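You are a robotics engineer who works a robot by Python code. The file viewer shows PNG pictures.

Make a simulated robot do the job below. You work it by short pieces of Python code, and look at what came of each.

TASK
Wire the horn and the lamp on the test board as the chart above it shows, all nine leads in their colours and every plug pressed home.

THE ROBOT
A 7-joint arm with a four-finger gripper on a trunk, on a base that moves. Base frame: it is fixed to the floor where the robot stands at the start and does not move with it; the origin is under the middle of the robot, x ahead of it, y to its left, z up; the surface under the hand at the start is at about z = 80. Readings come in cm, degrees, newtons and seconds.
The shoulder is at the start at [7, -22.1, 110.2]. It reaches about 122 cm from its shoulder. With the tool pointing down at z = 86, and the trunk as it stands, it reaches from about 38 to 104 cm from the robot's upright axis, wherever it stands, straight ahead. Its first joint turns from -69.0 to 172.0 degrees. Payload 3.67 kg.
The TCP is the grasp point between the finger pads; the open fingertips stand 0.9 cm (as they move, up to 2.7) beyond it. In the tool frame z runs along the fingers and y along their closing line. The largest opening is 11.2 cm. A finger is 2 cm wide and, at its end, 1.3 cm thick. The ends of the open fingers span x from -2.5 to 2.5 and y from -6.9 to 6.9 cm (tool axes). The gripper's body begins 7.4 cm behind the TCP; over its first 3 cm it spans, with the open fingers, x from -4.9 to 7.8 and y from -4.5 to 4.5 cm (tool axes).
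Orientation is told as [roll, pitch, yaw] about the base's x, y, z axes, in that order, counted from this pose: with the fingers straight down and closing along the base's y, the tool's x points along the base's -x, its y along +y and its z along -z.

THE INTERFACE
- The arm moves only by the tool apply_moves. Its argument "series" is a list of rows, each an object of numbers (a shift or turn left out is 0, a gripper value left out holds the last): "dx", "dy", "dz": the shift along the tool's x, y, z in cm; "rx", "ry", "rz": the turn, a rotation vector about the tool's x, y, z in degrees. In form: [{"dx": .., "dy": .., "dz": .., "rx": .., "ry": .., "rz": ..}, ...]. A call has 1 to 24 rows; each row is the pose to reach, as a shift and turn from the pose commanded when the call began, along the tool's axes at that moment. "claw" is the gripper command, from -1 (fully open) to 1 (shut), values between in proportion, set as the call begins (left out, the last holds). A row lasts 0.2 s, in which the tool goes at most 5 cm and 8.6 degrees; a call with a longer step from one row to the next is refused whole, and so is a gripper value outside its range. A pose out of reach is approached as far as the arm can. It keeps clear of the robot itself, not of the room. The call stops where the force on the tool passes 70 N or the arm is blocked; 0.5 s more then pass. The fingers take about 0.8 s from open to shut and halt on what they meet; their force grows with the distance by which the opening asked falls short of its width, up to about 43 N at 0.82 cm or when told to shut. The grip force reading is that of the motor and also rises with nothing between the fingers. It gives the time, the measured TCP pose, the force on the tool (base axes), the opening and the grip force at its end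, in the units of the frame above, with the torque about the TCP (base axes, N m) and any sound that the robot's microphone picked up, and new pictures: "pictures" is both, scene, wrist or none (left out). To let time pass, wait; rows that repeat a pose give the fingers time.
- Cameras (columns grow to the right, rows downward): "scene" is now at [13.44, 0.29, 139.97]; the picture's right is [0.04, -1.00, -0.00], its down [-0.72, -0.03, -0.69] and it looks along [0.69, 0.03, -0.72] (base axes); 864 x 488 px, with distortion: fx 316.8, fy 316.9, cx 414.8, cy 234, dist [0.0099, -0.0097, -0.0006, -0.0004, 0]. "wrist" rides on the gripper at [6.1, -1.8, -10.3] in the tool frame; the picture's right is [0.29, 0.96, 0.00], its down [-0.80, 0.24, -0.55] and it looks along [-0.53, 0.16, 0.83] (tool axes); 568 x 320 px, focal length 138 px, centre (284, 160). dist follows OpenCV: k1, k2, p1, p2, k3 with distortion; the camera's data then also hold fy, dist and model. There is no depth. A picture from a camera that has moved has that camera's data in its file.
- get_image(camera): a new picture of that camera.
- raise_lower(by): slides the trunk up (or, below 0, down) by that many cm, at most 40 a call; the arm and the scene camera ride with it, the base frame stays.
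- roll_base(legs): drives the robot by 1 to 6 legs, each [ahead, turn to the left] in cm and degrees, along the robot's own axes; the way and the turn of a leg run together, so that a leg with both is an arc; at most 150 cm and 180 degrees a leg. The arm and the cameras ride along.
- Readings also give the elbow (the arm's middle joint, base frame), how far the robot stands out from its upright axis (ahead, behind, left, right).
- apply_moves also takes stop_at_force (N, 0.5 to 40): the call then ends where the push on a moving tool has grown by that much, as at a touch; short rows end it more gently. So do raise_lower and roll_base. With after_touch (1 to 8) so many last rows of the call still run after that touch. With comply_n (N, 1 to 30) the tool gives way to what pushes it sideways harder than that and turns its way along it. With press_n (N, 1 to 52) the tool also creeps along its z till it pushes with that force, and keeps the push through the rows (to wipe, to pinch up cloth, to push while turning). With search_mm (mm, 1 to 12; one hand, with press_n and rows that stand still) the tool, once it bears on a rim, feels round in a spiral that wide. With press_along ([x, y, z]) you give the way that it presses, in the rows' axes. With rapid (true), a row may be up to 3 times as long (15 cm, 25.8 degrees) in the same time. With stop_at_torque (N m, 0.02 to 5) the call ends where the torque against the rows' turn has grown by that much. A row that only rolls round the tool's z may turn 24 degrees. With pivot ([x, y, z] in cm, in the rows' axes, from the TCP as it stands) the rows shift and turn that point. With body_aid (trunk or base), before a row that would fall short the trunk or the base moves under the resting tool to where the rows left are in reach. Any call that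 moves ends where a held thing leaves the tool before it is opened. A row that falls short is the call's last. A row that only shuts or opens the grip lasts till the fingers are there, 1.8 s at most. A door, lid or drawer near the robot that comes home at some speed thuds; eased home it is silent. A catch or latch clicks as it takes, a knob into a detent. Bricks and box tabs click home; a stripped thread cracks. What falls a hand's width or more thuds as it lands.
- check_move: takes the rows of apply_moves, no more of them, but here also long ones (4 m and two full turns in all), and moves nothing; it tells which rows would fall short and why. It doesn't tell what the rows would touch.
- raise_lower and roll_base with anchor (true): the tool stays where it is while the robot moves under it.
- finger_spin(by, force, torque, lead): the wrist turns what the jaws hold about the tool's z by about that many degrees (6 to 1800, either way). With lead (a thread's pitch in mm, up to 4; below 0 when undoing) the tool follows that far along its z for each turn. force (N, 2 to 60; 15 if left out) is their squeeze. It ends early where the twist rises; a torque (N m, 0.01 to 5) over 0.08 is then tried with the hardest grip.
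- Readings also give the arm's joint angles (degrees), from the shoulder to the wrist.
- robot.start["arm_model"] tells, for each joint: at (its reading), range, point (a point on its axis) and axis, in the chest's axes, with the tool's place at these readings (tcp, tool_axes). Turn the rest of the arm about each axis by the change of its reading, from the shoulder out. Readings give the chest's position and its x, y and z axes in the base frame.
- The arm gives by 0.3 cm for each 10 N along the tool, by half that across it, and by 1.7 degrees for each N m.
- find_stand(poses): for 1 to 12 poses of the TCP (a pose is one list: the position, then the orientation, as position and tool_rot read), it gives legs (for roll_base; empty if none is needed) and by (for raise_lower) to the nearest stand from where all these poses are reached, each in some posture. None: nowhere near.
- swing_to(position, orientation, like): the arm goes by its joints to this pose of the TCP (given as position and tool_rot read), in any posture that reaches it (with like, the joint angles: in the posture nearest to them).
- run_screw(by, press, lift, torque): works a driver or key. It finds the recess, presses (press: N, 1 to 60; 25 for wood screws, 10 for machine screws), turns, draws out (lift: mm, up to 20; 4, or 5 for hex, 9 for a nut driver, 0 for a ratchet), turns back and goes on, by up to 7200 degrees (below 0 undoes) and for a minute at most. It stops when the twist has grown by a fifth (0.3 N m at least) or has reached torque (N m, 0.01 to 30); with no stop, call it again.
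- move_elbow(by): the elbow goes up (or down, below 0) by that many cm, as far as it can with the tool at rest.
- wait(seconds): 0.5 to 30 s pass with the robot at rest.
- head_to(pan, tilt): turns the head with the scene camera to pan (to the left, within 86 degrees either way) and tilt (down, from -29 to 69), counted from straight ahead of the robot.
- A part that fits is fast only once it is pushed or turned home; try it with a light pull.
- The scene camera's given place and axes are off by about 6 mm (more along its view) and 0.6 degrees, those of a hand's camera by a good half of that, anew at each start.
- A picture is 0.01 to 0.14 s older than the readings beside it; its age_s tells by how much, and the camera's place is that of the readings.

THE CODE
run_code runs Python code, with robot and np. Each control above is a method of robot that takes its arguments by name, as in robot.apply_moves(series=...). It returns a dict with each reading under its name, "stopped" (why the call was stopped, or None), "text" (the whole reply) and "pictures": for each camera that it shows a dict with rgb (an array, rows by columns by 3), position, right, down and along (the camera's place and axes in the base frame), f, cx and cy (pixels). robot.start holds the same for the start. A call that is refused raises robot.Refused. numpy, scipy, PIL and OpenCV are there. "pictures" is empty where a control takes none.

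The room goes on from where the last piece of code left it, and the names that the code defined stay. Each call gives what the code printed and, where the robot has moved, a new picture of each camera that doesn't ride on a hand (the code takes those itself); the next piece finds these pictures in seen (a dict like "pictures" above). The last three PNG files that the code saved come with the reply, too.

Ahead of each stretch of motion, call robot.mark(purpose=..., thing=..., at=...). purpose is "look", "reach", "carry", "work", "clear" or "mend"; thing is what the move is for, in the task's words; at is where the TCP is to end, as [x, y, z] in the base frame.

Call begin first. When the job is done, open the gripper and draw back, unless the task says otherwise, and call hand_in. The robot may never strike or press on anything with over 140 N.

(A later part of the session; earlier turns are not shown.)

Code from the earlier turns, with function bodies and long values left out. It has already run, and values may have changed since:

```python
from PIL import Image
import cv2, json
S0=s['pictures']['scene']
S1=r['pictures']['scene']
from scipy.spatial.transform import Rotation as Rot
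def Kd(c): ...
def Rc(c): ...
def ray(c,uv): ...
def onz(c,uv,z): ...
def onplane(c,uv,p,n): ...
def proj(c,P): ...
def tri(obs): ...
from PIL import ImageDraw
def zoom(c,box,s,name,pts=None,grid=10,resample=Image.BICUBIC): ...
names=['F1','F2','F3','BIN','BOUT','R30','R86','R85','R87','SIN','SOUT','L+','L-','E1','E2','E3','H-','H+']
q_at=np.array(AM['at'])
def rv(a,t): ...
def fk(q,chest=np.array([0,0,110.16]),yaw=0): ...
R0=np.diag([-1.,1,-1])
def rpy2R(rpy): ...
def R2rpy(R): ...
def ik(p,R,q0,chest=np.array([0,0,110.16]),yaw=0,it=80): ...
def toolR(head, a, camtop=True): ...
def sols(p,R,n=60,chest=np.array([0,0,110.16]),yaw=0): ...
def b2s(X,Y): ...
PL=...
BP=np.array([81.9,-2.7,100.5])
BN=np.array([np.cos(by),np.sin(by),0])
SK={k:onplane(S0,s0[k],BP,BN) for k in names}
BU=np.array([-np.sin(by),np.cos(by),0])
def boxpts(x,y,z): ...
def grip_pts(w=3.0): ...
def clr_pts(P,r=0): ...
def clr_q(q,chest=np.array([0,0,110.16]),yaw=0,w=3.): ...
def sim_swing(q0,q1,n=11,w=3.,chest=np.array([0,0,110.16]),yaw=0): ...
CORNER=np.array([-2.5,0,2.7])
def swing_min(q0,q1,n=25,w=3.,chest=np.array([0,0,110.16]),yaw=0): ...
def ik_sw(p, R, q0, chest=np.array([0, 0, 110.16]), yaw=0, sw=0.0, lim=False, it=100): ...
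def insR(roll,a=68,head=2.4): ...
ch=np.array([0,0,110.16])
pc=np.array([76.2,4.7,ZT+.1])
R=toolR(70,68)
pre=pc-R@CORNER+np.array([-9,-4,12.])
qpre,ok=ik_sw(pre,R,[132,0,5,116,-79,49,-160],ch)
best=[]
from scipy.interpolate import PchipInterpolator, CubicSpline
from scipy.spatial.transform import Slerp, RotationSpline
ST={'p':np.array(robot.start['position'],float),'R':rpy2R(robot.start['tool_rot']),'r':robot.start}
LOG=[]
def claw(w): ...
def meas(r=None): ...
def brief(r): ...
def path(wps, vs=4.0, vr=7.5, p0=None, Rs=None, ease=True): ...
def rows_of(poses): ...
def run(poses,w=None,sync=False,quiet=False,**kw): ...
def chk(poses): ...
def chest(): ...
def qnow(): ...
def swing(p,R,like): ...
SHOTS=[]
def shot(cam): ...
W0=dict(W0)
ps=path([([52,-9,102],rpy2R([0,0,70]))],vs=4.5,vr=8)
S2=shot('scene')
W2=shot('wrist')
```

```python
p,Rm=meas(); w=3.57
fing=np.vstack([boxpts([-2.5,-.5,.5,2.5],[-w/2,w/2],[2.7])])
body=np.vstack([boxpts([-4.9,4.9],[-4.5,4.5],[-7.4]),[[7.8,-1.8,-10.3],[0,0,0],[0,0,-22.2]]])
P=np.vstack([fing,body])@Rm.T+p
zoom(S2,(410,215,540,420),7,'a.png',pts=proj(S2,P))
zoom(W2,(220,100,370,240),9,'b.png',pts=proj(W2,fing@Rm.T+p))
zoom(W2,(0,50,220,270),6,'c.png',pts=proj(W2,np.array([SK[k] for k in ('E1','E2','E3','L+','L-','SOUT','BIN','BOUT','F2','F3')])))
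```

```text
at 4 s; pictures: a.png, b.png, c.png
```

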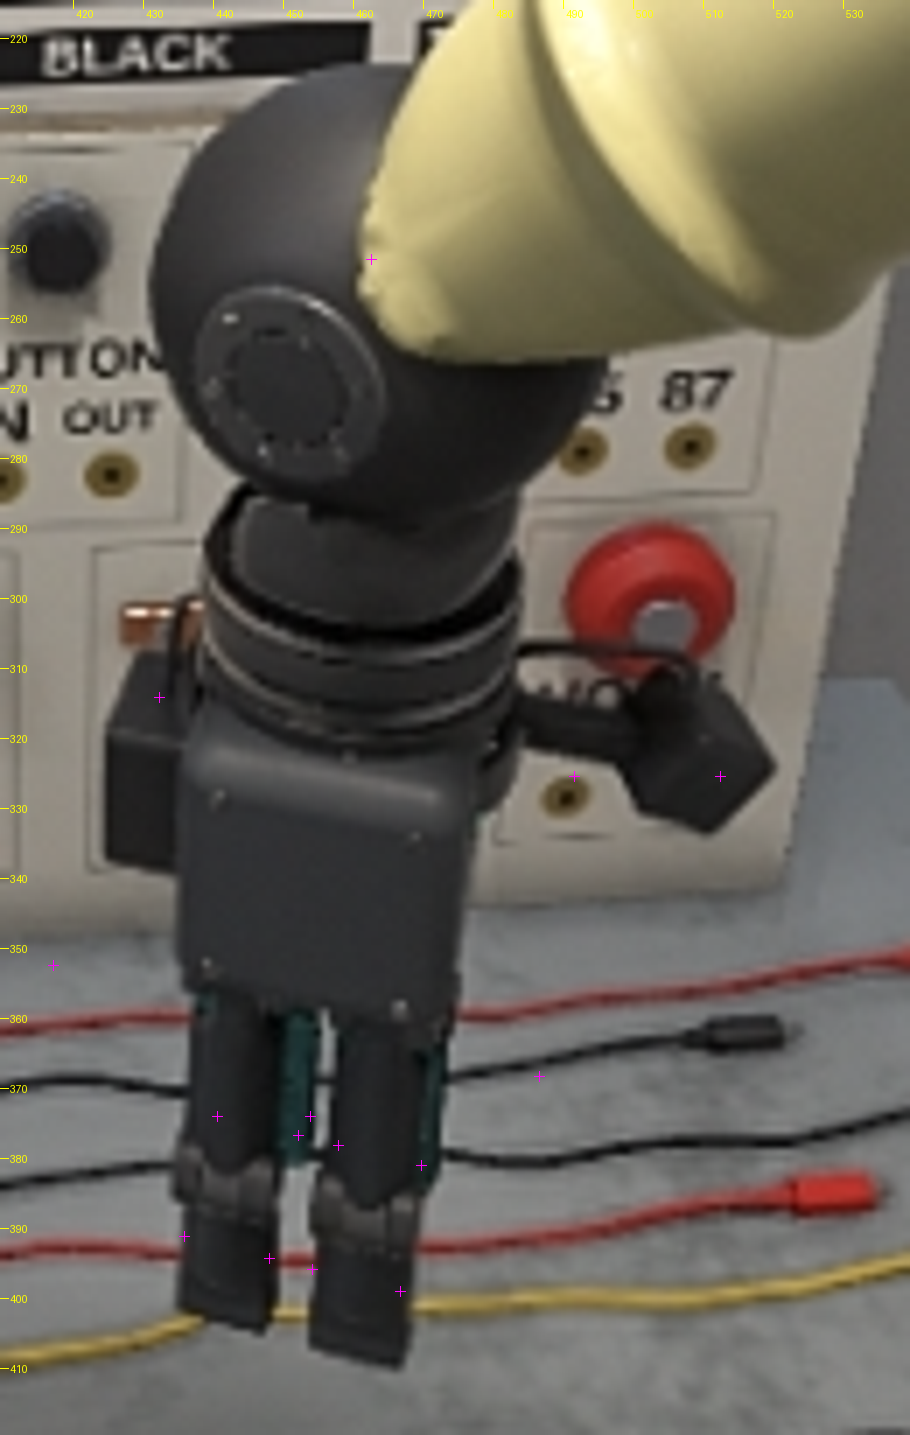

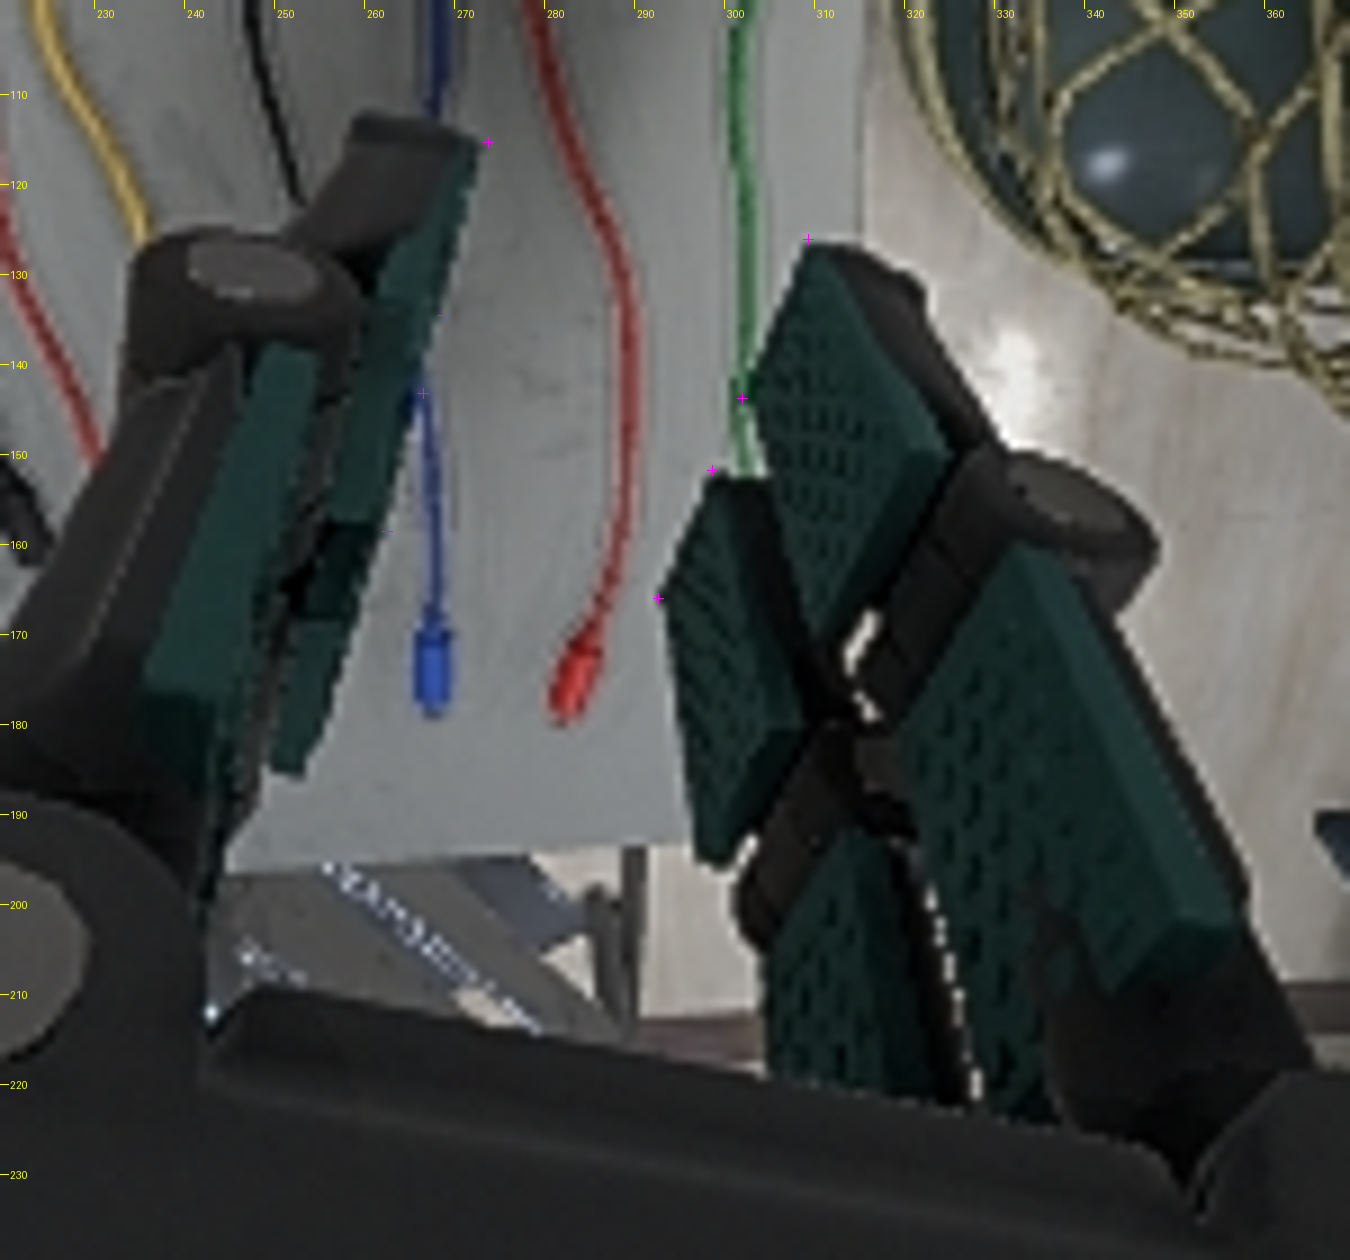

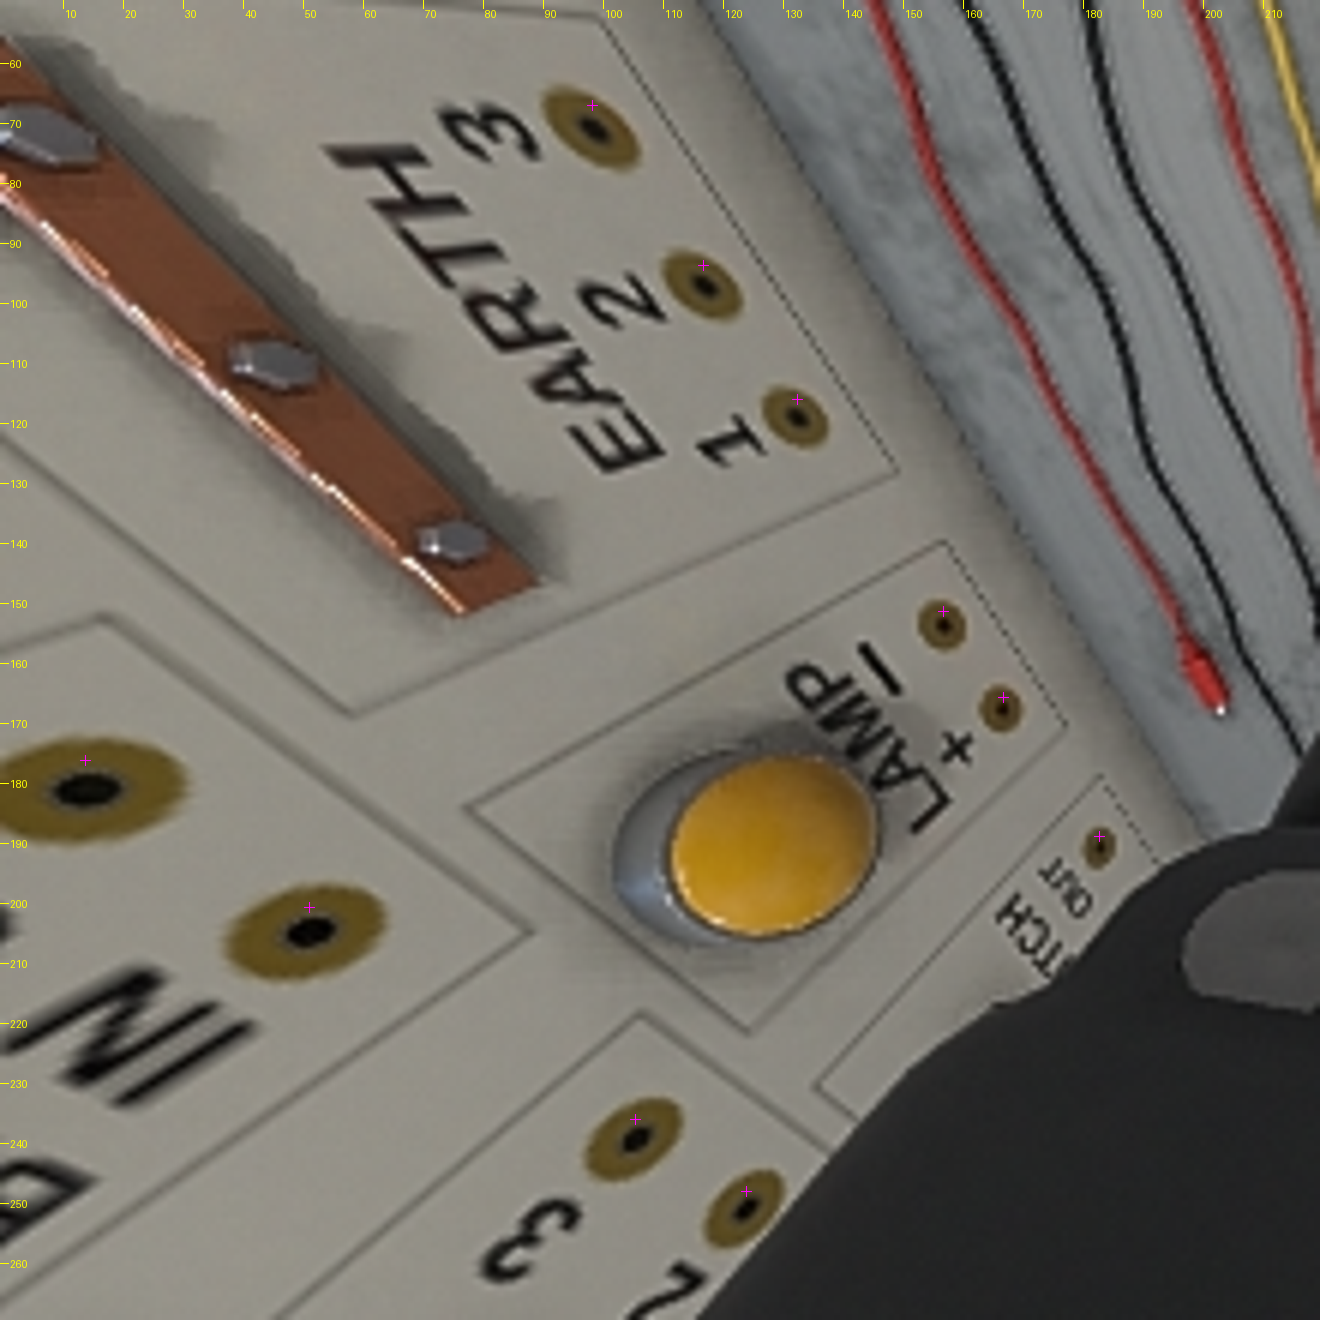

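```python
def grip_pts(w=3.0):
    return np.vstack([boxpts([-2.5,2.5],[-w/2-1.3,w/2+1.3],[2.7]),boxpts([-2.7,2.7],[-w/2-2.2,w/2+2.2],[-1.0]),
      boxpts([-2.8,2.8],[-4.5,4.5],[-7.4,-14.5]),boxpts([-4.9],[-2.5,2.5],[-9.2,-14.5]),boxpts([8.8],[-4,.5],[-9.5,-13.5])])
A_LEAN=71
R=toolR(72,A_LEAN)
print(clr_pts(grip_pts(3.6)@R.T+pc-R@CORNER))
pre=pc-R@CORNER+np.array([-9,-4,12.])
qpre,ok=ik_sw(pre,R,[132,0,5,116,-79,49,-160],chest()); print(pre,qpre,ok)
sim_swing(qnow(),qpre,w=3.6)
```

```text
[ 0.1   1.91 40.72]
[66.66 -0.95 94.64] [ 139.1    -0.84    1.01  123.46  -76.56   66.54 -163.9 ] True
0.0 [ 51.9  -8.9 102. ] [-0.  0. -1.] grip [20.  21.8 34.4] arm [23.4 24.1  7.2]
0.1 [55.8 -7.8 99.6] [ 0.11  0.09 -0.99] grip [17.1 18.9 35. ] arm [23.4 22.4  8.9]
0.2 [59.4 -6.7 97.6] [ 0.21  0.18 -0.96] grip [14.6 15.3 35.3] arm [23.4 20.4 10.5]
0.3 [62.5 -5.7 96.1] [ 0.29  0.27 -0.92] grip [12.8 11.6 35.8] arm [23.4 18.8 12.2]
0.4 [65.  -4.8 94.9] [ 0.36  0.36 -0.86] grip [11.7  8.3 36.9] arm [23.4 17.6 13.9]
0.5 [66.9 -3.8 94.1] [ 0.41  0.46 -0.79] grip [10.4  6.2 37.8] arm [23.4 16.2 15.6]
0.6 [68.2 -3.  93.7] [ 0.44  0.56 -0.71] grip [ 9.7  5.5 37.7] arm [23.4 15.  17.3]
0.7 [68.7 -2.2 93.5] [ 0.44  0.65 -0.62] grip [ 9.5  4.6 37.9] arm [21.9 14.1 19.1]
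0.8 [68.7 -1.5 93.6] [ 0.41  0.75 -0.52] grip [ 9.8  3.7 37.3] arm [20.  13.6 20.8]
0.9 [67.9 -1.1 94. ] [ 0.36  0.83 -0.43] grip [10.7  4.5 36.9] arm [18.2 13.4 22.5]
1.0 [66.7 -1.  94.6] [ 0.29  0.9  -0.33] grip [12.1  6.6 36.7] arm [16.5 13.4 23.4]
at 4 s; pictures: none, as the robot has not moved
```

```python
pre=pc-R@CORNER+np.array([-10,-4,12.])
qpre,ok=ik_sw(pre,R,qpre,chest())
r=swing(pre,R,qpre)
S3=shot('scene'); W3=shot('wrist')
zoom(W3,(0,0,568,320),2.5,'b.png',grid=50); zoom(S3,(300,230,600,450),5,'a.png')
```

```text
t 8.2 pos [65.7, -0.99, 94.57] rot [-0.4, 71.2, -108.6] F [-0.1, 0.8, 0.1] T [-0.01, -0.01, -0.01] w 3.57 gf 0.0 
  q [139.5, -1.2, 0.9, 124.9, -75.8, 67.1, -164.9] elbow [43.76, -21.02, 147.56] chest [-0.02, 0.04, 110.16] stopped: None
at 8 s; pictures: scene, b.png, a.png
```

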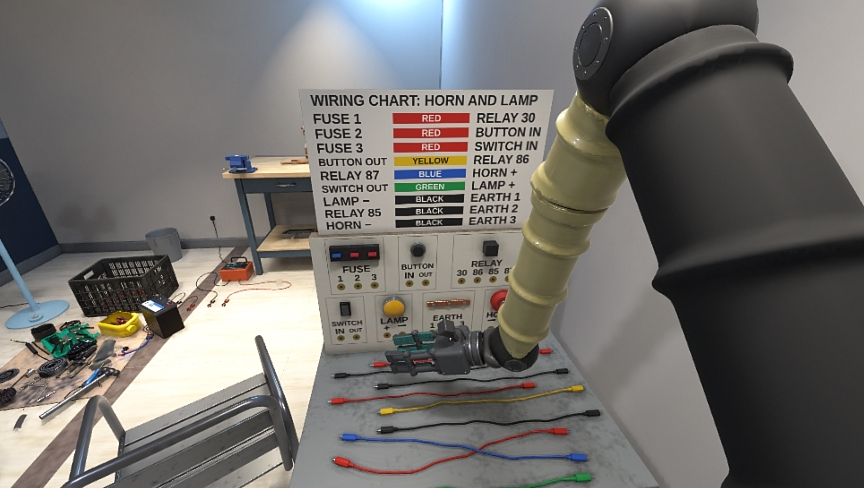

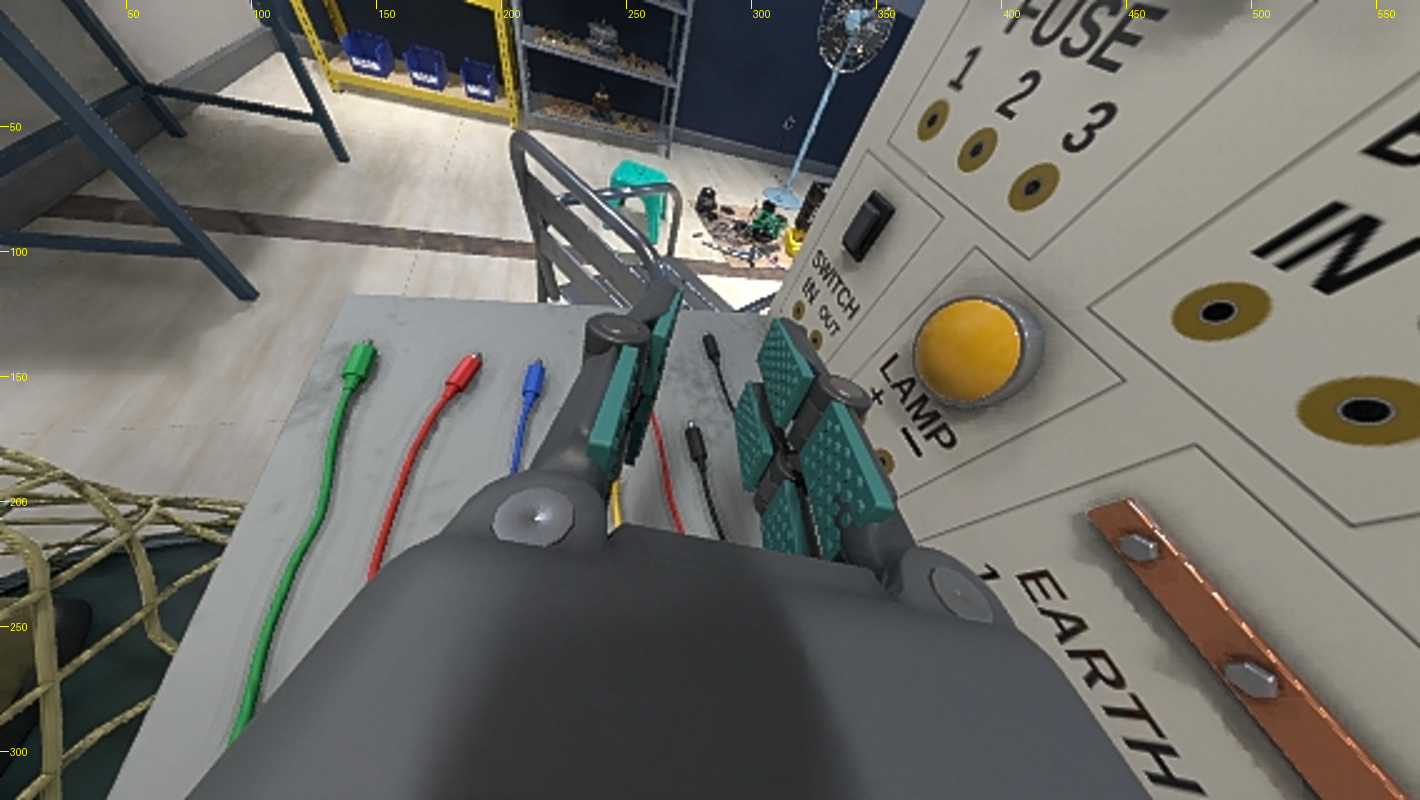

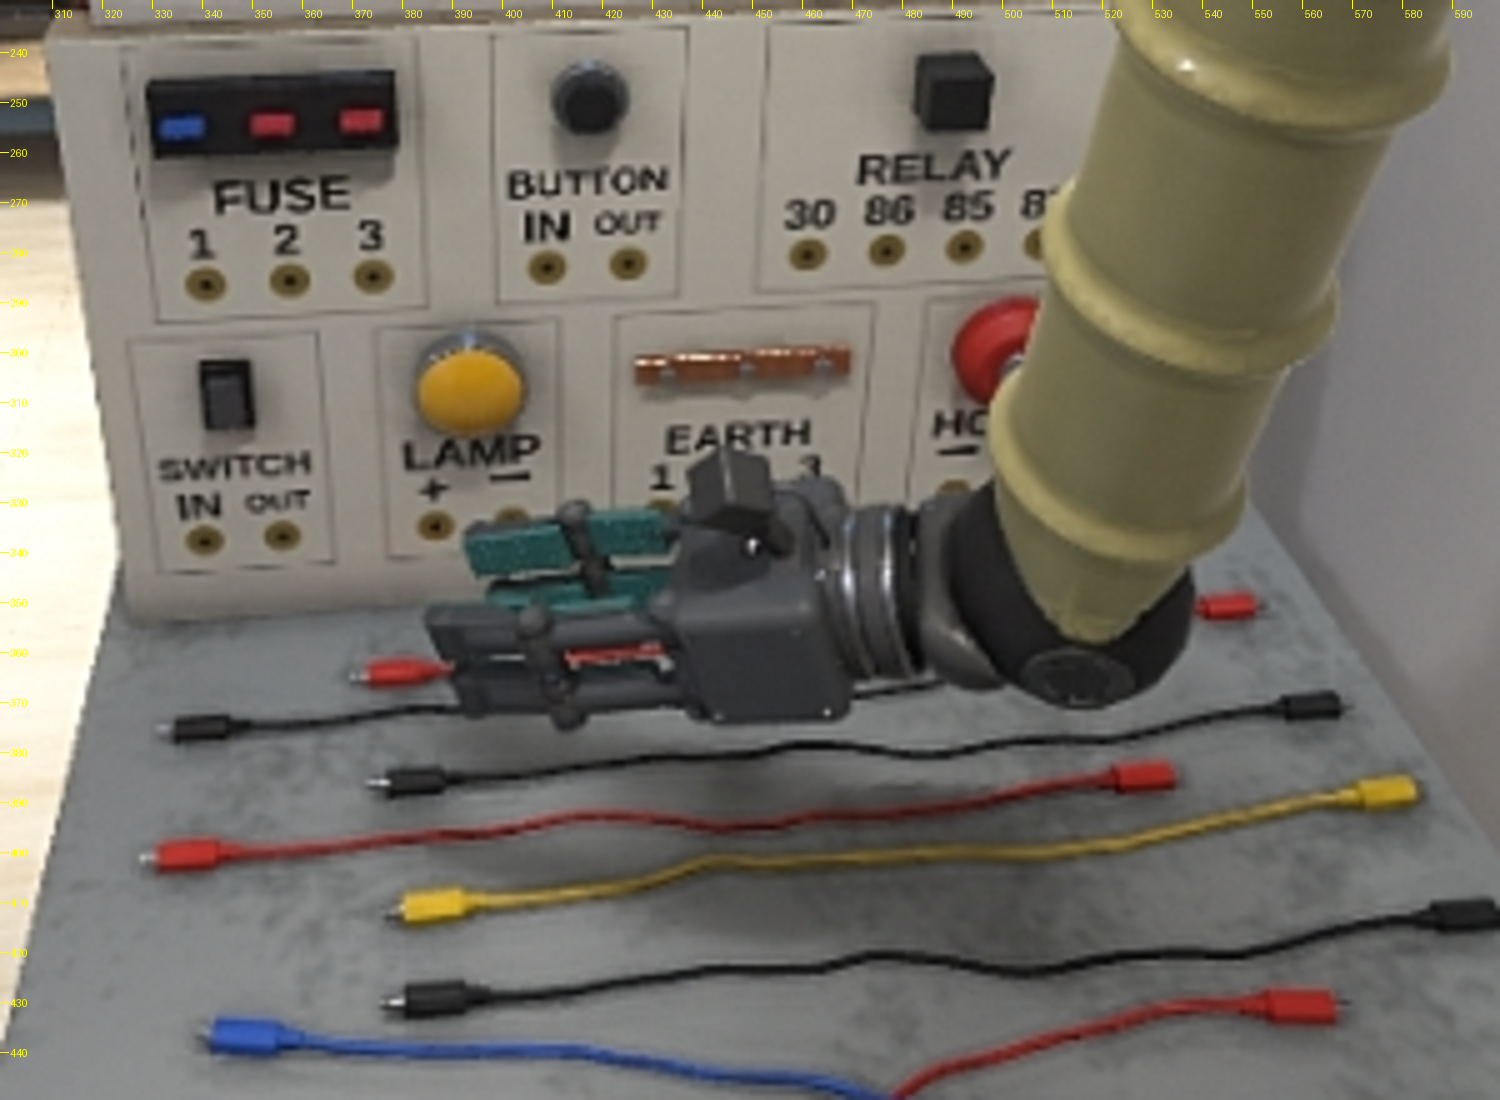

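```python
from scipy.optimize import least_squares
from scipy.ndimage import map_coordinates, gaussian_filter
CAL={'wrist':np.zeros(6),'scene':np.zeros(6)}   # shift (cm) and turn (rad) in the camera's own axes
S0=dict(S0,cam='scene');S1=dict(S1,cam='scene');W0['cam']='wrist'
def cor(c,x=None):
    x=CAL[c['cam']] if x is None else x
    M=Rc(c); M2=M@Rot.from_rotvec(x[3:]).as_matrix()
    return dict(c,position=np.array(c['position'])+M@x[:3],right=M2[:,0],down=M2[:,1],along=M2[:,2])
def samp(c,P):
    uv=proj(c,P.reshape(-1,3)); im=c['rgb'].astype(float)
    return np.stack([map_coordinates(im[...,k],[uv[:,1],uv[:,0]],order=1,mode='nearest') for k in range(3)],-1).reshape(P.shape)
def find_socket(c,P0,rad=.95,dbg=False):
    # fit a flat brass ring with a dark centre on the board plane; returns the pixel of its centre
    Z=np.array([0,0,1.]); g=np.arange(-1.7,1.71,.05); A,B=np.meshgrid(g,g)
    C=P0.copy()
    uvb=proj(c,[C,C+BU,C+Z]); J=np.array([uvb[1]-uvb[0],uvb[2]-uvb[0]]).T; Ji=np.linalg.inv(J)
    u0=uvb[0]; ext=np.abs(J).sum(1)*1.9+2
    xs=np.arange(int(u0[0]-ext[0]),int(u0[0]+ext[0])+1); ys=np.arange(int(u0[1]-ext[1]),int(u0[1]+ext[1])+1)
    H,Wd=c['rgb'].shape[:2]; xs=xs[(xs>=0)&(xs<Wd)]; ys=ys[(ys>=0)&(ys<H)]
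    X,Y=np.meshgrid(xs,ys); K,d=Kd(c)
    n=cv2.undistortPoints(np.c_[X.ravel(),Y.ravel()].astype(float).reshape(-1,1,2),K,d).reshape(-1,2)
    V=np.c_[n,np.ones(len(n))]@Rc(c).T; o=np.array(c['position']); Q=o+V*(((C-o)@BN)/(V@BN))[:,None]
    ab=np.c_[(Q-C)@BU,Q[:,2]-C[2]]; col=c['rgb'][Y.ravel(),X.ravel()].astype(float)
    br=(col[:,0]+col[:,1])/2-col[:,2]; lum=col.mean(1)
    # coarse
    best=None
    for da in np.arange(-.9,.91,.1):
        for db in np.arange(-.9,.91,.1):
            r_=np.hypot(ab[:,0]-da,ab[:,1]-db); i=(r_>.35)&(r_<rad); o_=(r_>rad+.1)&(r_<rad+.5)
            if i.sum()<2 or o_.sum()<2: continue
            s=br[i].mean()-br[o_].mean()+.3*(lum[o_].mean()-lum[i].mean())
            if best is None or s>best[0]: best=(s,da,db)
    x=np.array([best[1],best[2],rad])
    from scipy.special import erf
    for it in range(2):
        m=np.hypot(ab[:,0]-x[0],ab[:,1]-x[1])<1.3
        def res(x):
            e=ab[m]-x[:2]; r_=np.linalg.norm(e,axis=1)+1e-6; s=np.linalg.norm((e/r_[:,None])@Ji,axis=1)*.6+1e-3
            f1=.5*(1-erf((r_-x[2])/s/1.414)); f2=.5*(1-erf((r_-.27)/s/1.414))
            M=np.c_[np.ones(m.sum()),f1,f2]; k=np.linalg.lstsq(M,col[m],rcond=None)[0]
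            return (M@k-col[m]).ravel()
        f=least_squares(res,x,loss='soft_l1',f_scale=8); x=f.x
    return proj(c,C+BU*x[0]+Z*x[1])[0],x,np.sqrt(np.mean(f.fun**2))
OBS=[]
def add_obs(c,keys,show=True):
    for k in keys:
        uv,x,e=find_socket(cor(c),SK[k]); OBS.append((c,k,uv))
        if show: print(k,uv.round(1),x.round(2),round(e,1),end=' | ')
    print()
add_obs(S0,names); add_obs(S1,names)
add_obs(W0,['F1','F2','F3','BIN','BOUT','SIN','SOUT','L+','L-','E1','E2'])
add_obs(W2,['E1','E2','E3','L+','L-','SOUT','BIN','BOUT','F2','F3'])
add_obs(W3,['F1','F2','F3','BIN','BOUT','SIN'])
zoom(W3,(120,120,230,200),12,'a.png')
```

```text
F1 [368.6 140.7] [-0.02 -0.04  1.02] 4.9 | F2 [385.7 140.7] [ 0.01 -0.05  1.02] 5.4 | F3 [402.7 140.7] [ 0.02 -0.05  1.01] 5.0 | BIN [438.9 140.7] [-0.02 -0.05  1.01] 4.7 | BOUT [455.9 140.7] [-0.03 -0.04  1.  ] 5.6 | R30 [494.2 140.6] [-0.01 -0.03  0.99] 4.4 | R86 [511.3 140.6] [-0.01 -0.02  0.99] 4.3 | R85 [528.3 140.5] [-0.   -0.01  0.99] 4.2 | R87 [545.3 140.5] [-0.01 -0.01  0.99] 4.3 | SIN [369.2 193.1] [-0.01 -0.04  1.01] 4.3 | SOUT [383.9 193.1] [ 0.02 -0.04  0.99] 4.1 | L+ [413.4 193.1] [-0.04 -0.04  1.  ] 4.5 | L- [428.3 193.1] [-0.02 -0.03  0.99] 4.5 | E1 [457.8 193.1] [-0.02 -0.03  0.99] 6.0 | E2 [472.5 193. ] [-0.01 -0.02  0.99] 5.6 | E3 [487.3 193. ] [-0.01 -0.01  0.99] 5.3 | H- [516.9 193. ] [-0.03  0.    0.99] 5.1 | H+ [531.6 193. ] [0.03 0.01 0.99] 4.5 | 
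F1 [340.9 286.5] [ 0.15 -0.34  1.  ] 3.6 | F2 [357.7 285.6] [ 0.19 -0.36  1.  ] 3.9 | F3 [374.4 284.8] [ 0.19 -0.37  1.01] 4.1 | BIN [409.2 283.1] [ 0.15 -0.38  0.98] 3.5 | BOUT [425.4 282.3] [ 0.15 -0.38  0.98] 4.9 | R30 [461.3 280.5] [ 0.16 -0.38  0.98] 6.2 | R86 [477.1 279.7] [ 0.17 -0.36  0.98] 5.6 | R85 [492.6 279. ] [ 0.17 -0.37  0.98] 4.8 | R87 [508.1 278.2] [ 0.17 -0.38  1.  ] 5.0 | SIN [340.7 337.6] [ 0.18 -0.31  0.97] 4.2 | SOUT [356.1 336.7] [ 0.21 -0.32  0.99] 3.6 | L+ [386.8 334.7] [ 0.14 -0.32  1.01] 4.1 | L- [402.  333.8] [ 0.18 -0.34  0.99] 5.0 | E1 [431.9 332. ] [ 0.18 -0.36  0.96] 5.7 | E2 [446.7 331. ] [ 0.18 -0.36  0.98] 6.5 | E3 [461.3 330.1] [ 0.19 -0.36  0.98] 7.2 | H- [490.4 328.3] [ 0.17 -0.36  1.01] 5.6 | H+ [504.7 327.4] [ 0.22 -0.36  1.02] 4.1 | 
F1 [297.5 161.9] [0.22 0.2  1.42] 6.8 | F2 [285.9 159.5] [0.26 0.21 1.16] 11.4 | F3 [274.  156.9] [0.29 0.2  1.11] 6.1 | BIN [247.8 151.1] [0.27 0.09 1.07] 10.7 | BOUT [235.2 148.4] [0.36 0.11 1.09] 10.9 | SIN [297.9 141.9] [0.25 0.2  1.18] 6.5 | SOUT [289.  139.8] [0.34 0.15 1.92] 4.6 | L+ [270.5 135.5] [0.26 0.18 1.21] 4.7 | L- [261.  133.3] [0.32 0.22 1.42] 4.0 | E1 [241.6 128.6] [0.36 0.12 1.22] 5.6 | E2 [231.6 126.3] [0.45 0.19 1.13] 7.1 | 
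E1 [132.3 119.2] [0.49 0.39 0.97] 6.2 | E2 [116.9  97.3] [0.53 0.4  0.96] 6.0 | E3 [98.5 71.2] [0.58 0.41 0.96] 5.9 | L+ [166.5 167.7] [0.36 0.37 0.97] 7.4 | L- [156.7 153.8] [0.43 0.37 0.98] 7.7 | SOUT [182.8 190.8] [0.41 0.34 0.99] 7.8 | BIN [ 51.3 204.8] [0.43 0.3  0.97] 5.6 | BOUT [ 14.2 181.3] [0.46 0.3  0.96] 6.1 | F2 [123.8 250.9] [0.36 0.3  0.97] 13.7 | F3 [105.5 239.3] [0.4  0.3  0.97] 5.2 | 
F1 [372.5  47.9] [0.3  0.42 0.98] 6.6 | F2 [390.1  59.8] [0.35 0.43 0.98] 9.0 | F3 [412.5  74.7] [0.37 0.45 0.98] 7.6 | BIN [486.6 124.4] [0.33 0.47 0.97] 8.6 | BOUT [545.3 164. ] [0.32 0.48 0.97] 10.1 | SIN [318.9 123.8] [0.36 0.48 1.  ] 14.1 |
at 8 s; pictures: a.png
```

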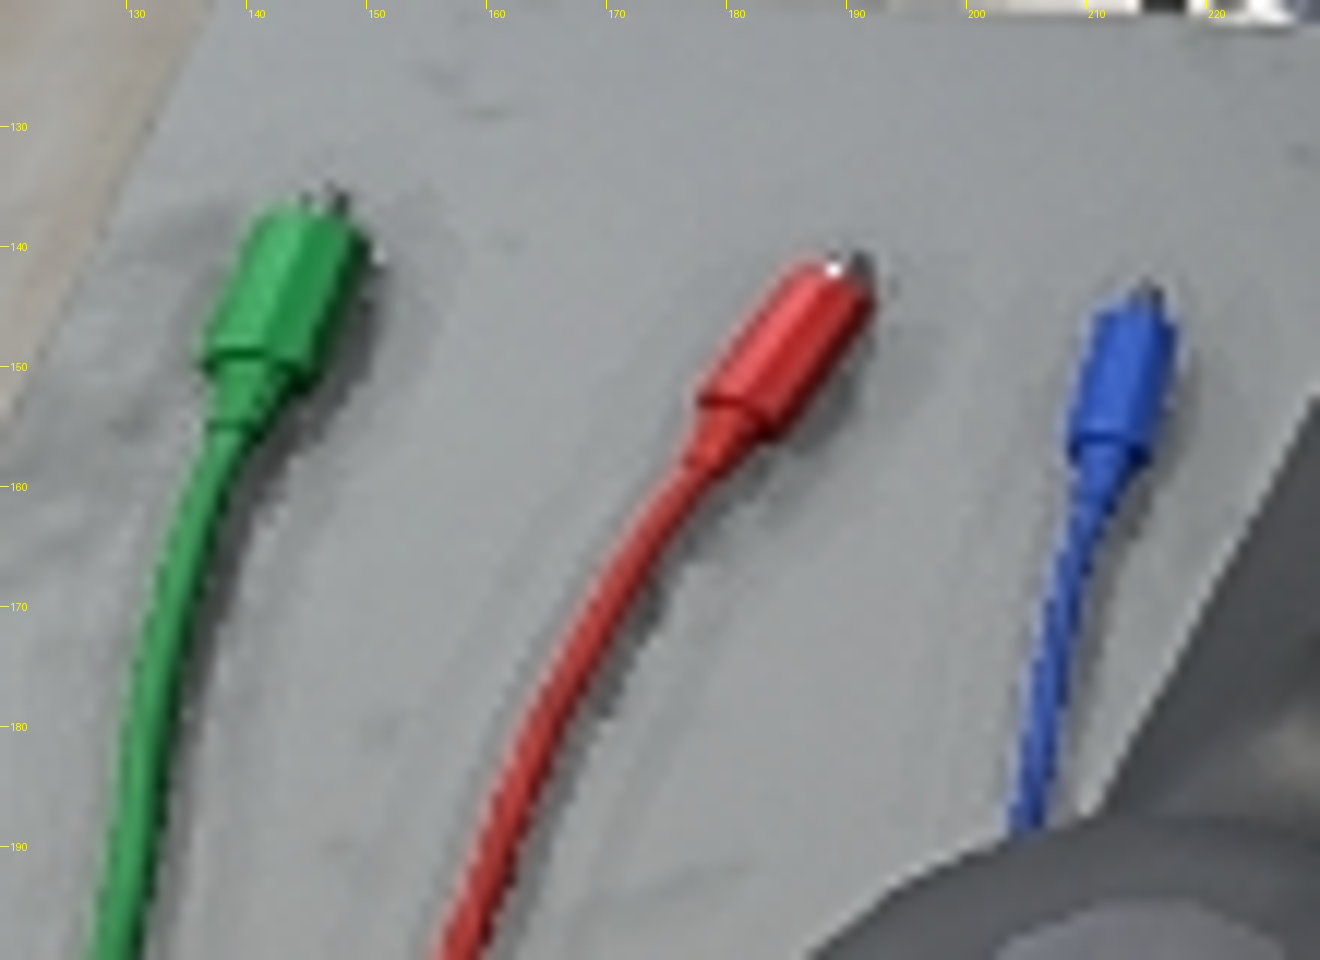

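```python
GRP={'F':['F1','F2','F3'],'B':['BIN','BOUT'],'R':['R30','R86','R85','R87'],'S':['SIN','SOUT'],'L':['L+','L-'],'E':['E1','E2','E3'],'H':['H-','H+']}
def board_from(b):
    # b: F1 xyz, yaw, pitch, dz, offsets of six groups
    yaw=b[3]; U=np.array([-np.sin(yaw),np.cos(yaw),0]); out={}
    offs=dict(zip('FBRSLEH',np.r_[0,b[6:12]]))
    for g,ks in GRP.items():
        for i,k in enumerate(ks): out[k]=b[:3]+U*(offs[g]-i*b[4])+np.array([0,0,-b[5] if g in 'SLEH' else 0])
    return out
B0=np.array([81.2,14.2,100.9,np.radians(2.4),4.0,16,-16.6,-29.7,1.5,-10.5,-22.6,-38.7])
EXTRA=[]
def bundle(show=True):
    global B0,SK,BN,BU,BP
    pics=[]
    for c,_,_ in OBS:
        if not any(c is d for d in pics): pics.append(c)
    idx=[[i for i,(c,_,_) in enumerate(OBS) if c is d] for d in pics]
    def res(x,det=False):
        cal={'wrist':x[:6],'scene':x[6:12]}; sk=board_from(x[12:24]); out=[]; dd=[]
        for j,c in enumerate(pics):
            e=x[24+6*j:30+6*j]; cc=cor(c,cal[c['cam']]+e)
            d=proj(cc,[sk[OBS[i][1]] for i in idx[j]])-np.array([OBS[i][2] for i in idx[j]])
            out.append(d.ravel()/.15); dd.append(d); s=1 if c['cam']=='wrist' else 2
            out.append(e[:3]/(.04*s)); out.append(e[3:]/np.radians(.06*s))
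        out+= [x[:3]/.3,x[3:6]/np.radians(.35),x[6:9]/.6,x[9:12]/np.radians(.6)]
        for f in EXTRA: out.append(f(cal,sk))
        return dd if det else np.concatenate(out)
    x0=np.r_[CAL['wrist'],CAL['scene'],B0,np.zeros(6*len(pics))]
    f=least_squares(res,x0,loss='soft_l1',f_scale=2,x_scale='jac'); x=f.x
    sd=np.sqrt(np.diag(np.linalg.inv(f.jac.T@f.jac)))
    CAL['wrist'],CAL['scene']=x[:6].copy(),x[6:12].copy(); B0=x[12:24].copy(); SK=board_from(B0)
    BN=np.array([np.cos(B0[3]),np.sin(B0[3]),0]);BU=np.array([-BN[1],BN[0],0]);BP=SK['BIN'].copy()
    if show:
        print('wrist',x[:3],np.degrees(x[3:6]),'sd',sd[:3],np.degrees(sd[3:6])); print('scene',x[6:9],np.degrees(x[9:12]),'sd',sd[6:9])
        print('board',B0[:3],np.degrees(B0[3]).round(2),B0[4:],'sd',sd[12:15],np.degrees(sd[15]).round(2),sd[16:18])
        for j,d in enumerate(res(x,True)): print(pics[j]['cam'],len(d),np.sqrt((d**2).mean()).round(2),x[24+6*j:27+6*j],np.degrees(x[27+6*j:30+6*j]))
bundle()
p,Rm=meas()
zoom(cor(W3),(220,100,370,240),9,'b.png',pts=proj(cor(W3),fing@Rm.T+p))
```

```text
wrist [ 0.09 -0.01 -0.04] [ 0.06 -0.17 -0.13] sd [0.05 0.04 0.13] [0.06 0.08 0.15]
scene [-0.04 -0.5   0.53] [ 0.01 -0.09 -0.14] sd [0.2  0.18 0.18]
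board [ 80.91  13.9  101.06] 2.36 [  4.    15.71 -16.49 -29.51   1.51 -10.5  -22.5  -38.5 ] sd [0.11 0.08 0.13] 0.17 [0.01 0.05]
scene 18 0.03 [-0.01  0.    0.  ] [0.   0.   0.01]
scene 18 0.03 [ 0.01 -0.01  0.01] [-0.   -0.   -0.02]
wrist 11 0.06 [-0.   -0.01  0.  ] [-0.01 -0.   -0.  ]
wrist 10 0.04 [ 0.    0.01 -0.02] [-0.   -0.01 -0.02]
wrist 6 0.09 [0.   0.   0.02] [0.01 0.01 0.02]
at 8 s; pictures: b.png
```

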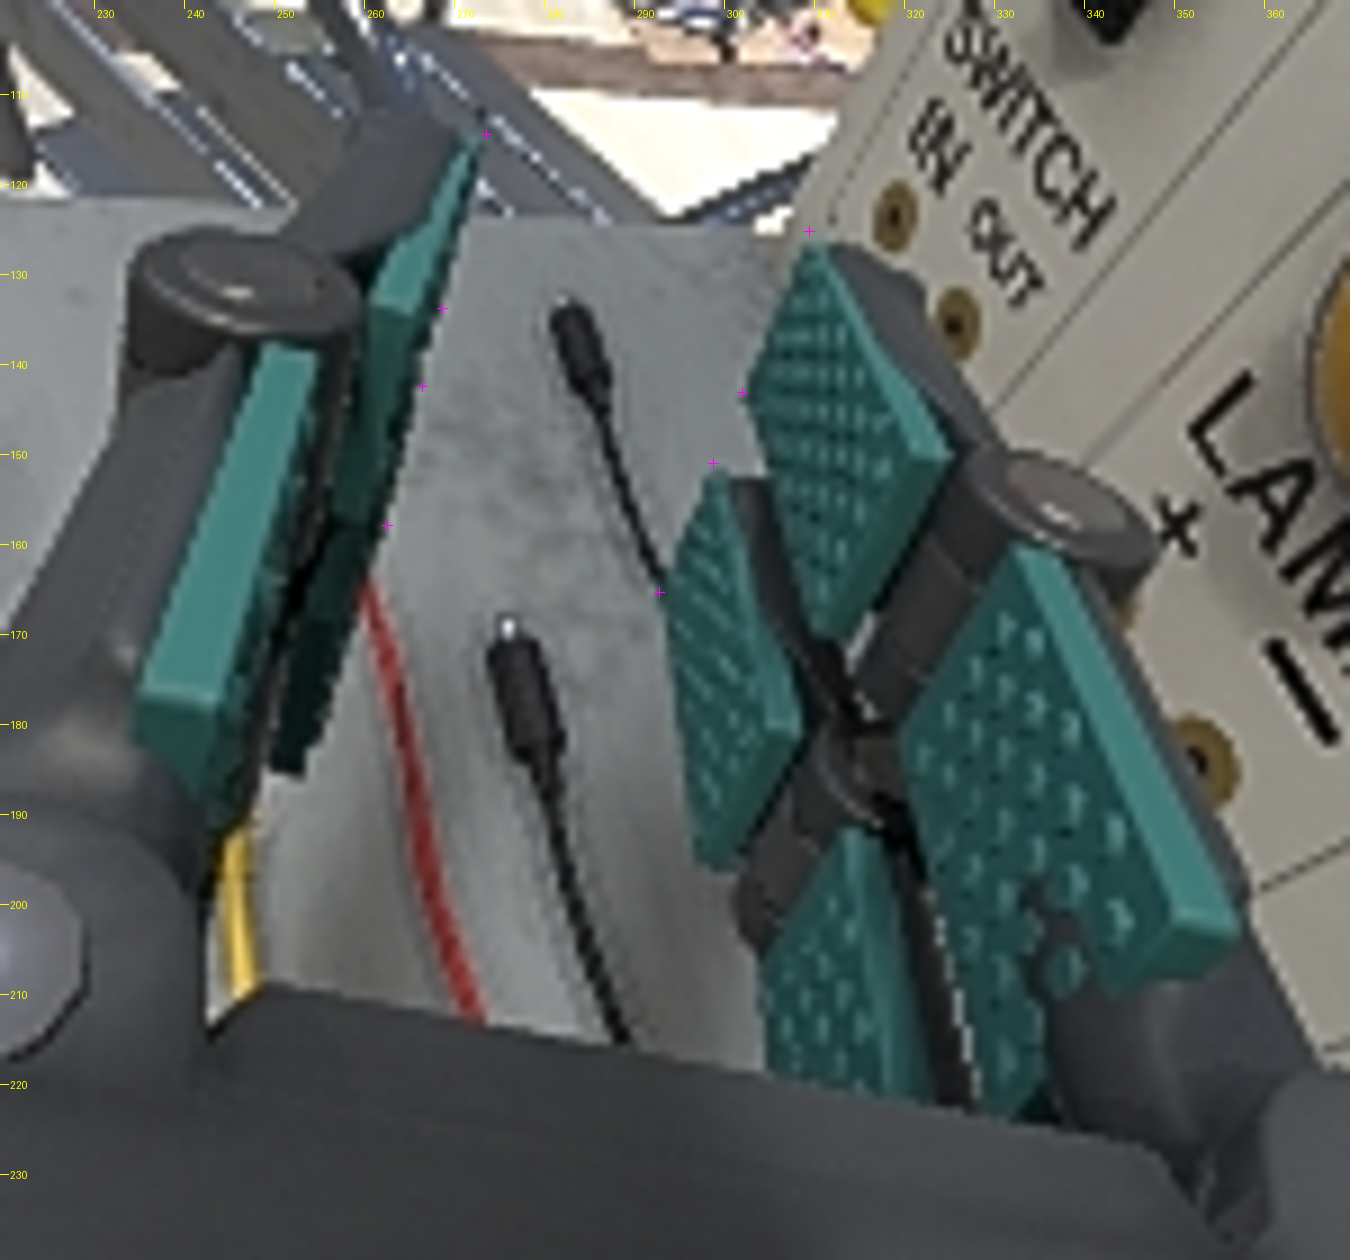

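```python
from scipy.spatial import ConvexHull
from scipy.special import erf
def frame(h):
    h=h/np.linalg.norm(h); a=np.cross([0,0,1.],h); a/=np.linalg.norm(a); return h,a,np.cross(h,a)
def ringpts(C,h,r,n=16):
    h,a,b=frame(h); t=np.linspace(0,2*np.pi,n,endpoint=False)+.1; return C+r*(np.outer(np.cos(t),a)+np.outer(np.sin(t),b))
DIM=dict(L=3.0,r=.62,Ls=1.0,r1=.42,r2=.28,Lp=.7,rp=.2,rc=.2)
def plug_parts(F,h,D=None):
    D=D or DIM; h=h/np.linalg.norm(h)
    body=np.vstack([ringpts(F,h,D['r']),ringpts(F-h*D['L'],h,D['r'])])
    rel=np.vstack([ringpts(F-h*D['L'],h,D['r1']),ringpts(F-h*(D['L']+D['Ls']),h,D['r2'])])
    cab=np.vstack([ringpts(F-h*(D['L']+D['Ls']),h,D['rc']),ringpts(F-h*(D['L']+D['Ls']+1.2),h,D['rc'])])
    pin=np.vstack([ringpts(F,h,D['rp']),ringpts(F+h*D['Lp'],h,D['rp'])])
    return body,rel,cab,pin
def sdf(uv,pts):
    eq=ConvexHull(uv).equations; return (pts@eq[:,:2].T+eq[:,2]).max(1)
def plugness(c,col):
    im=c['rgb'].astype(float); R_,G,B=im[...,0],im[...,1],im[...,2]
    return {'red':R_-(G+B)/2,'green':G-(R_+B)/2,'blue':B-(R_+G)/2,'yel':(R_+G)/2-B,'blk':-im.mean(2)}[col]
def view_res(c,col,F0,h0,mask=None,pad=2.5):
    cc=cor(c); b,r_,cb,_=plug_parts(F0,h0); uv=proj(cc,np.vstack([b,r_]))
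    lo=np.floor(uv.min(0)-6).astype(int); hi=np.ceil(uv.max(0)+6).astype(int); H,Wd=c['rgb'].shape[:2]
    X,Y=np.meshgrid(np.arange(max(lo[0],0),min(hi[0],Wd)),np.arange(max(lo[1],0),min(hi[1],H))); pts=np.c_[X.ravel(),Y.ravel()]
    d=np.minimum(sdf(proj(cc,b),pts),sdf(proj(cc,r_),pts)); keep=d<pad+1
    if mask is not None: keep&=mask[pts[:,1],pts[:,0]]
    pts=pts[keep]; v=plugness(c,col)[pts[:,1],pts[:,0]]
    bg=np.percentile(v,20); fg=np.percentile(v,88); v=np.clip((v-bg)/(fg-bg),0,1)
    def f(F,h,D=None):
        b,r_,cb,_=plug_parts(F,h,D); d=np.minimum(np.minimum(sdf(proj(cc,b),pts),sdf(proj(cc,r_),pts)),sdf(proj(cc,cb),pts))
        return .5*(1-erf(d/.65/1.414))-v
    return f
def hv(head,pitch=0): 
    a,b=np.radians(head),np.radians(pitch); return np.array([np.cos(a)*np.cos(b),np.sin(a)*np.cos(b),np.sin(b)])
def draw_plug(c,F,h,name=None,s=14,m=22,extra=None):
    cc=cor(c); ctr=proj(cc,F-1.5*h)[0]; box=(int(ctr[0]-m),int(ctr[1]-m),int(ctr[0]+m),int(ctr[1]+m))
    im=zoom(cc,box,s,None,grid=10,pts=extra); d=ImageDraw.Draw(im)
    for i,part in enumerate(plug_parts(F,h)):
        if i==2: continue
        uv=proj(cc,part); uv=uv[ConvexHull(uv).vertices]; q=[((u+.5-box[0])*s,(v+.5-box[1])*s) for u,v in uv]; d.line(q+q[:1],fill=(0,255,255))
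    if name: im.save(name)
    return im
def montage(ims,name,cols=3):
    w=max(i.width for i in ims);h=max(i.height for i in ims); n=len(ims); M=Image.new('RGB',(w*min(cols,n),h*((n+cols-1)//cols)))
    for k,i in enumerate(ims): M.paste(i,(w*(k%cols),h*(k//cols)))
    M.save(name)
ims=[]
for key,col,views in [('green','green',[S0,W3,W0]),('redC','red',[S0,W3,W2,S1]),('blue','blue',[S0,W3,W2,S1])]:
    F=onz(cor(S0),b2s(*PL[key][0][0]),80.6);Bk=onz(cor(S0),b2s(*PL[key][0][1]),80.6); hd=np.degrees(np.arctan2(*(F-Bk)[1::-1]))
    x=np.r_[F,hd,3.0,.62]
    for it in range(3):
        fs=[view_res(c,col,x[:3],hv(x[3])) for c in views]
        x=least_squares(lambda x:np.concatenate([f(x[:3],hv(x[3]),dict(DIM,L=x[4],r=x[5])) for f in fs]),x,x_scale=[1,1,1,20,1,1],diff_step=1e-4).x
    print(key,x); ims+=[draw_plug(c,x[:3],hv(x[3]),m=16) for c in views[:3]]
montage(ims,'a.png')
```

```text
green [46.88 13.24 80.66 91.57  2.41  0.57]
redC [53.47 12.3  80.63 70.98  2.5   0.6 ]
blue [57.87 11.71 80.63 82.7   2.54  0.62]
at 8 s; pictures: a.png
```

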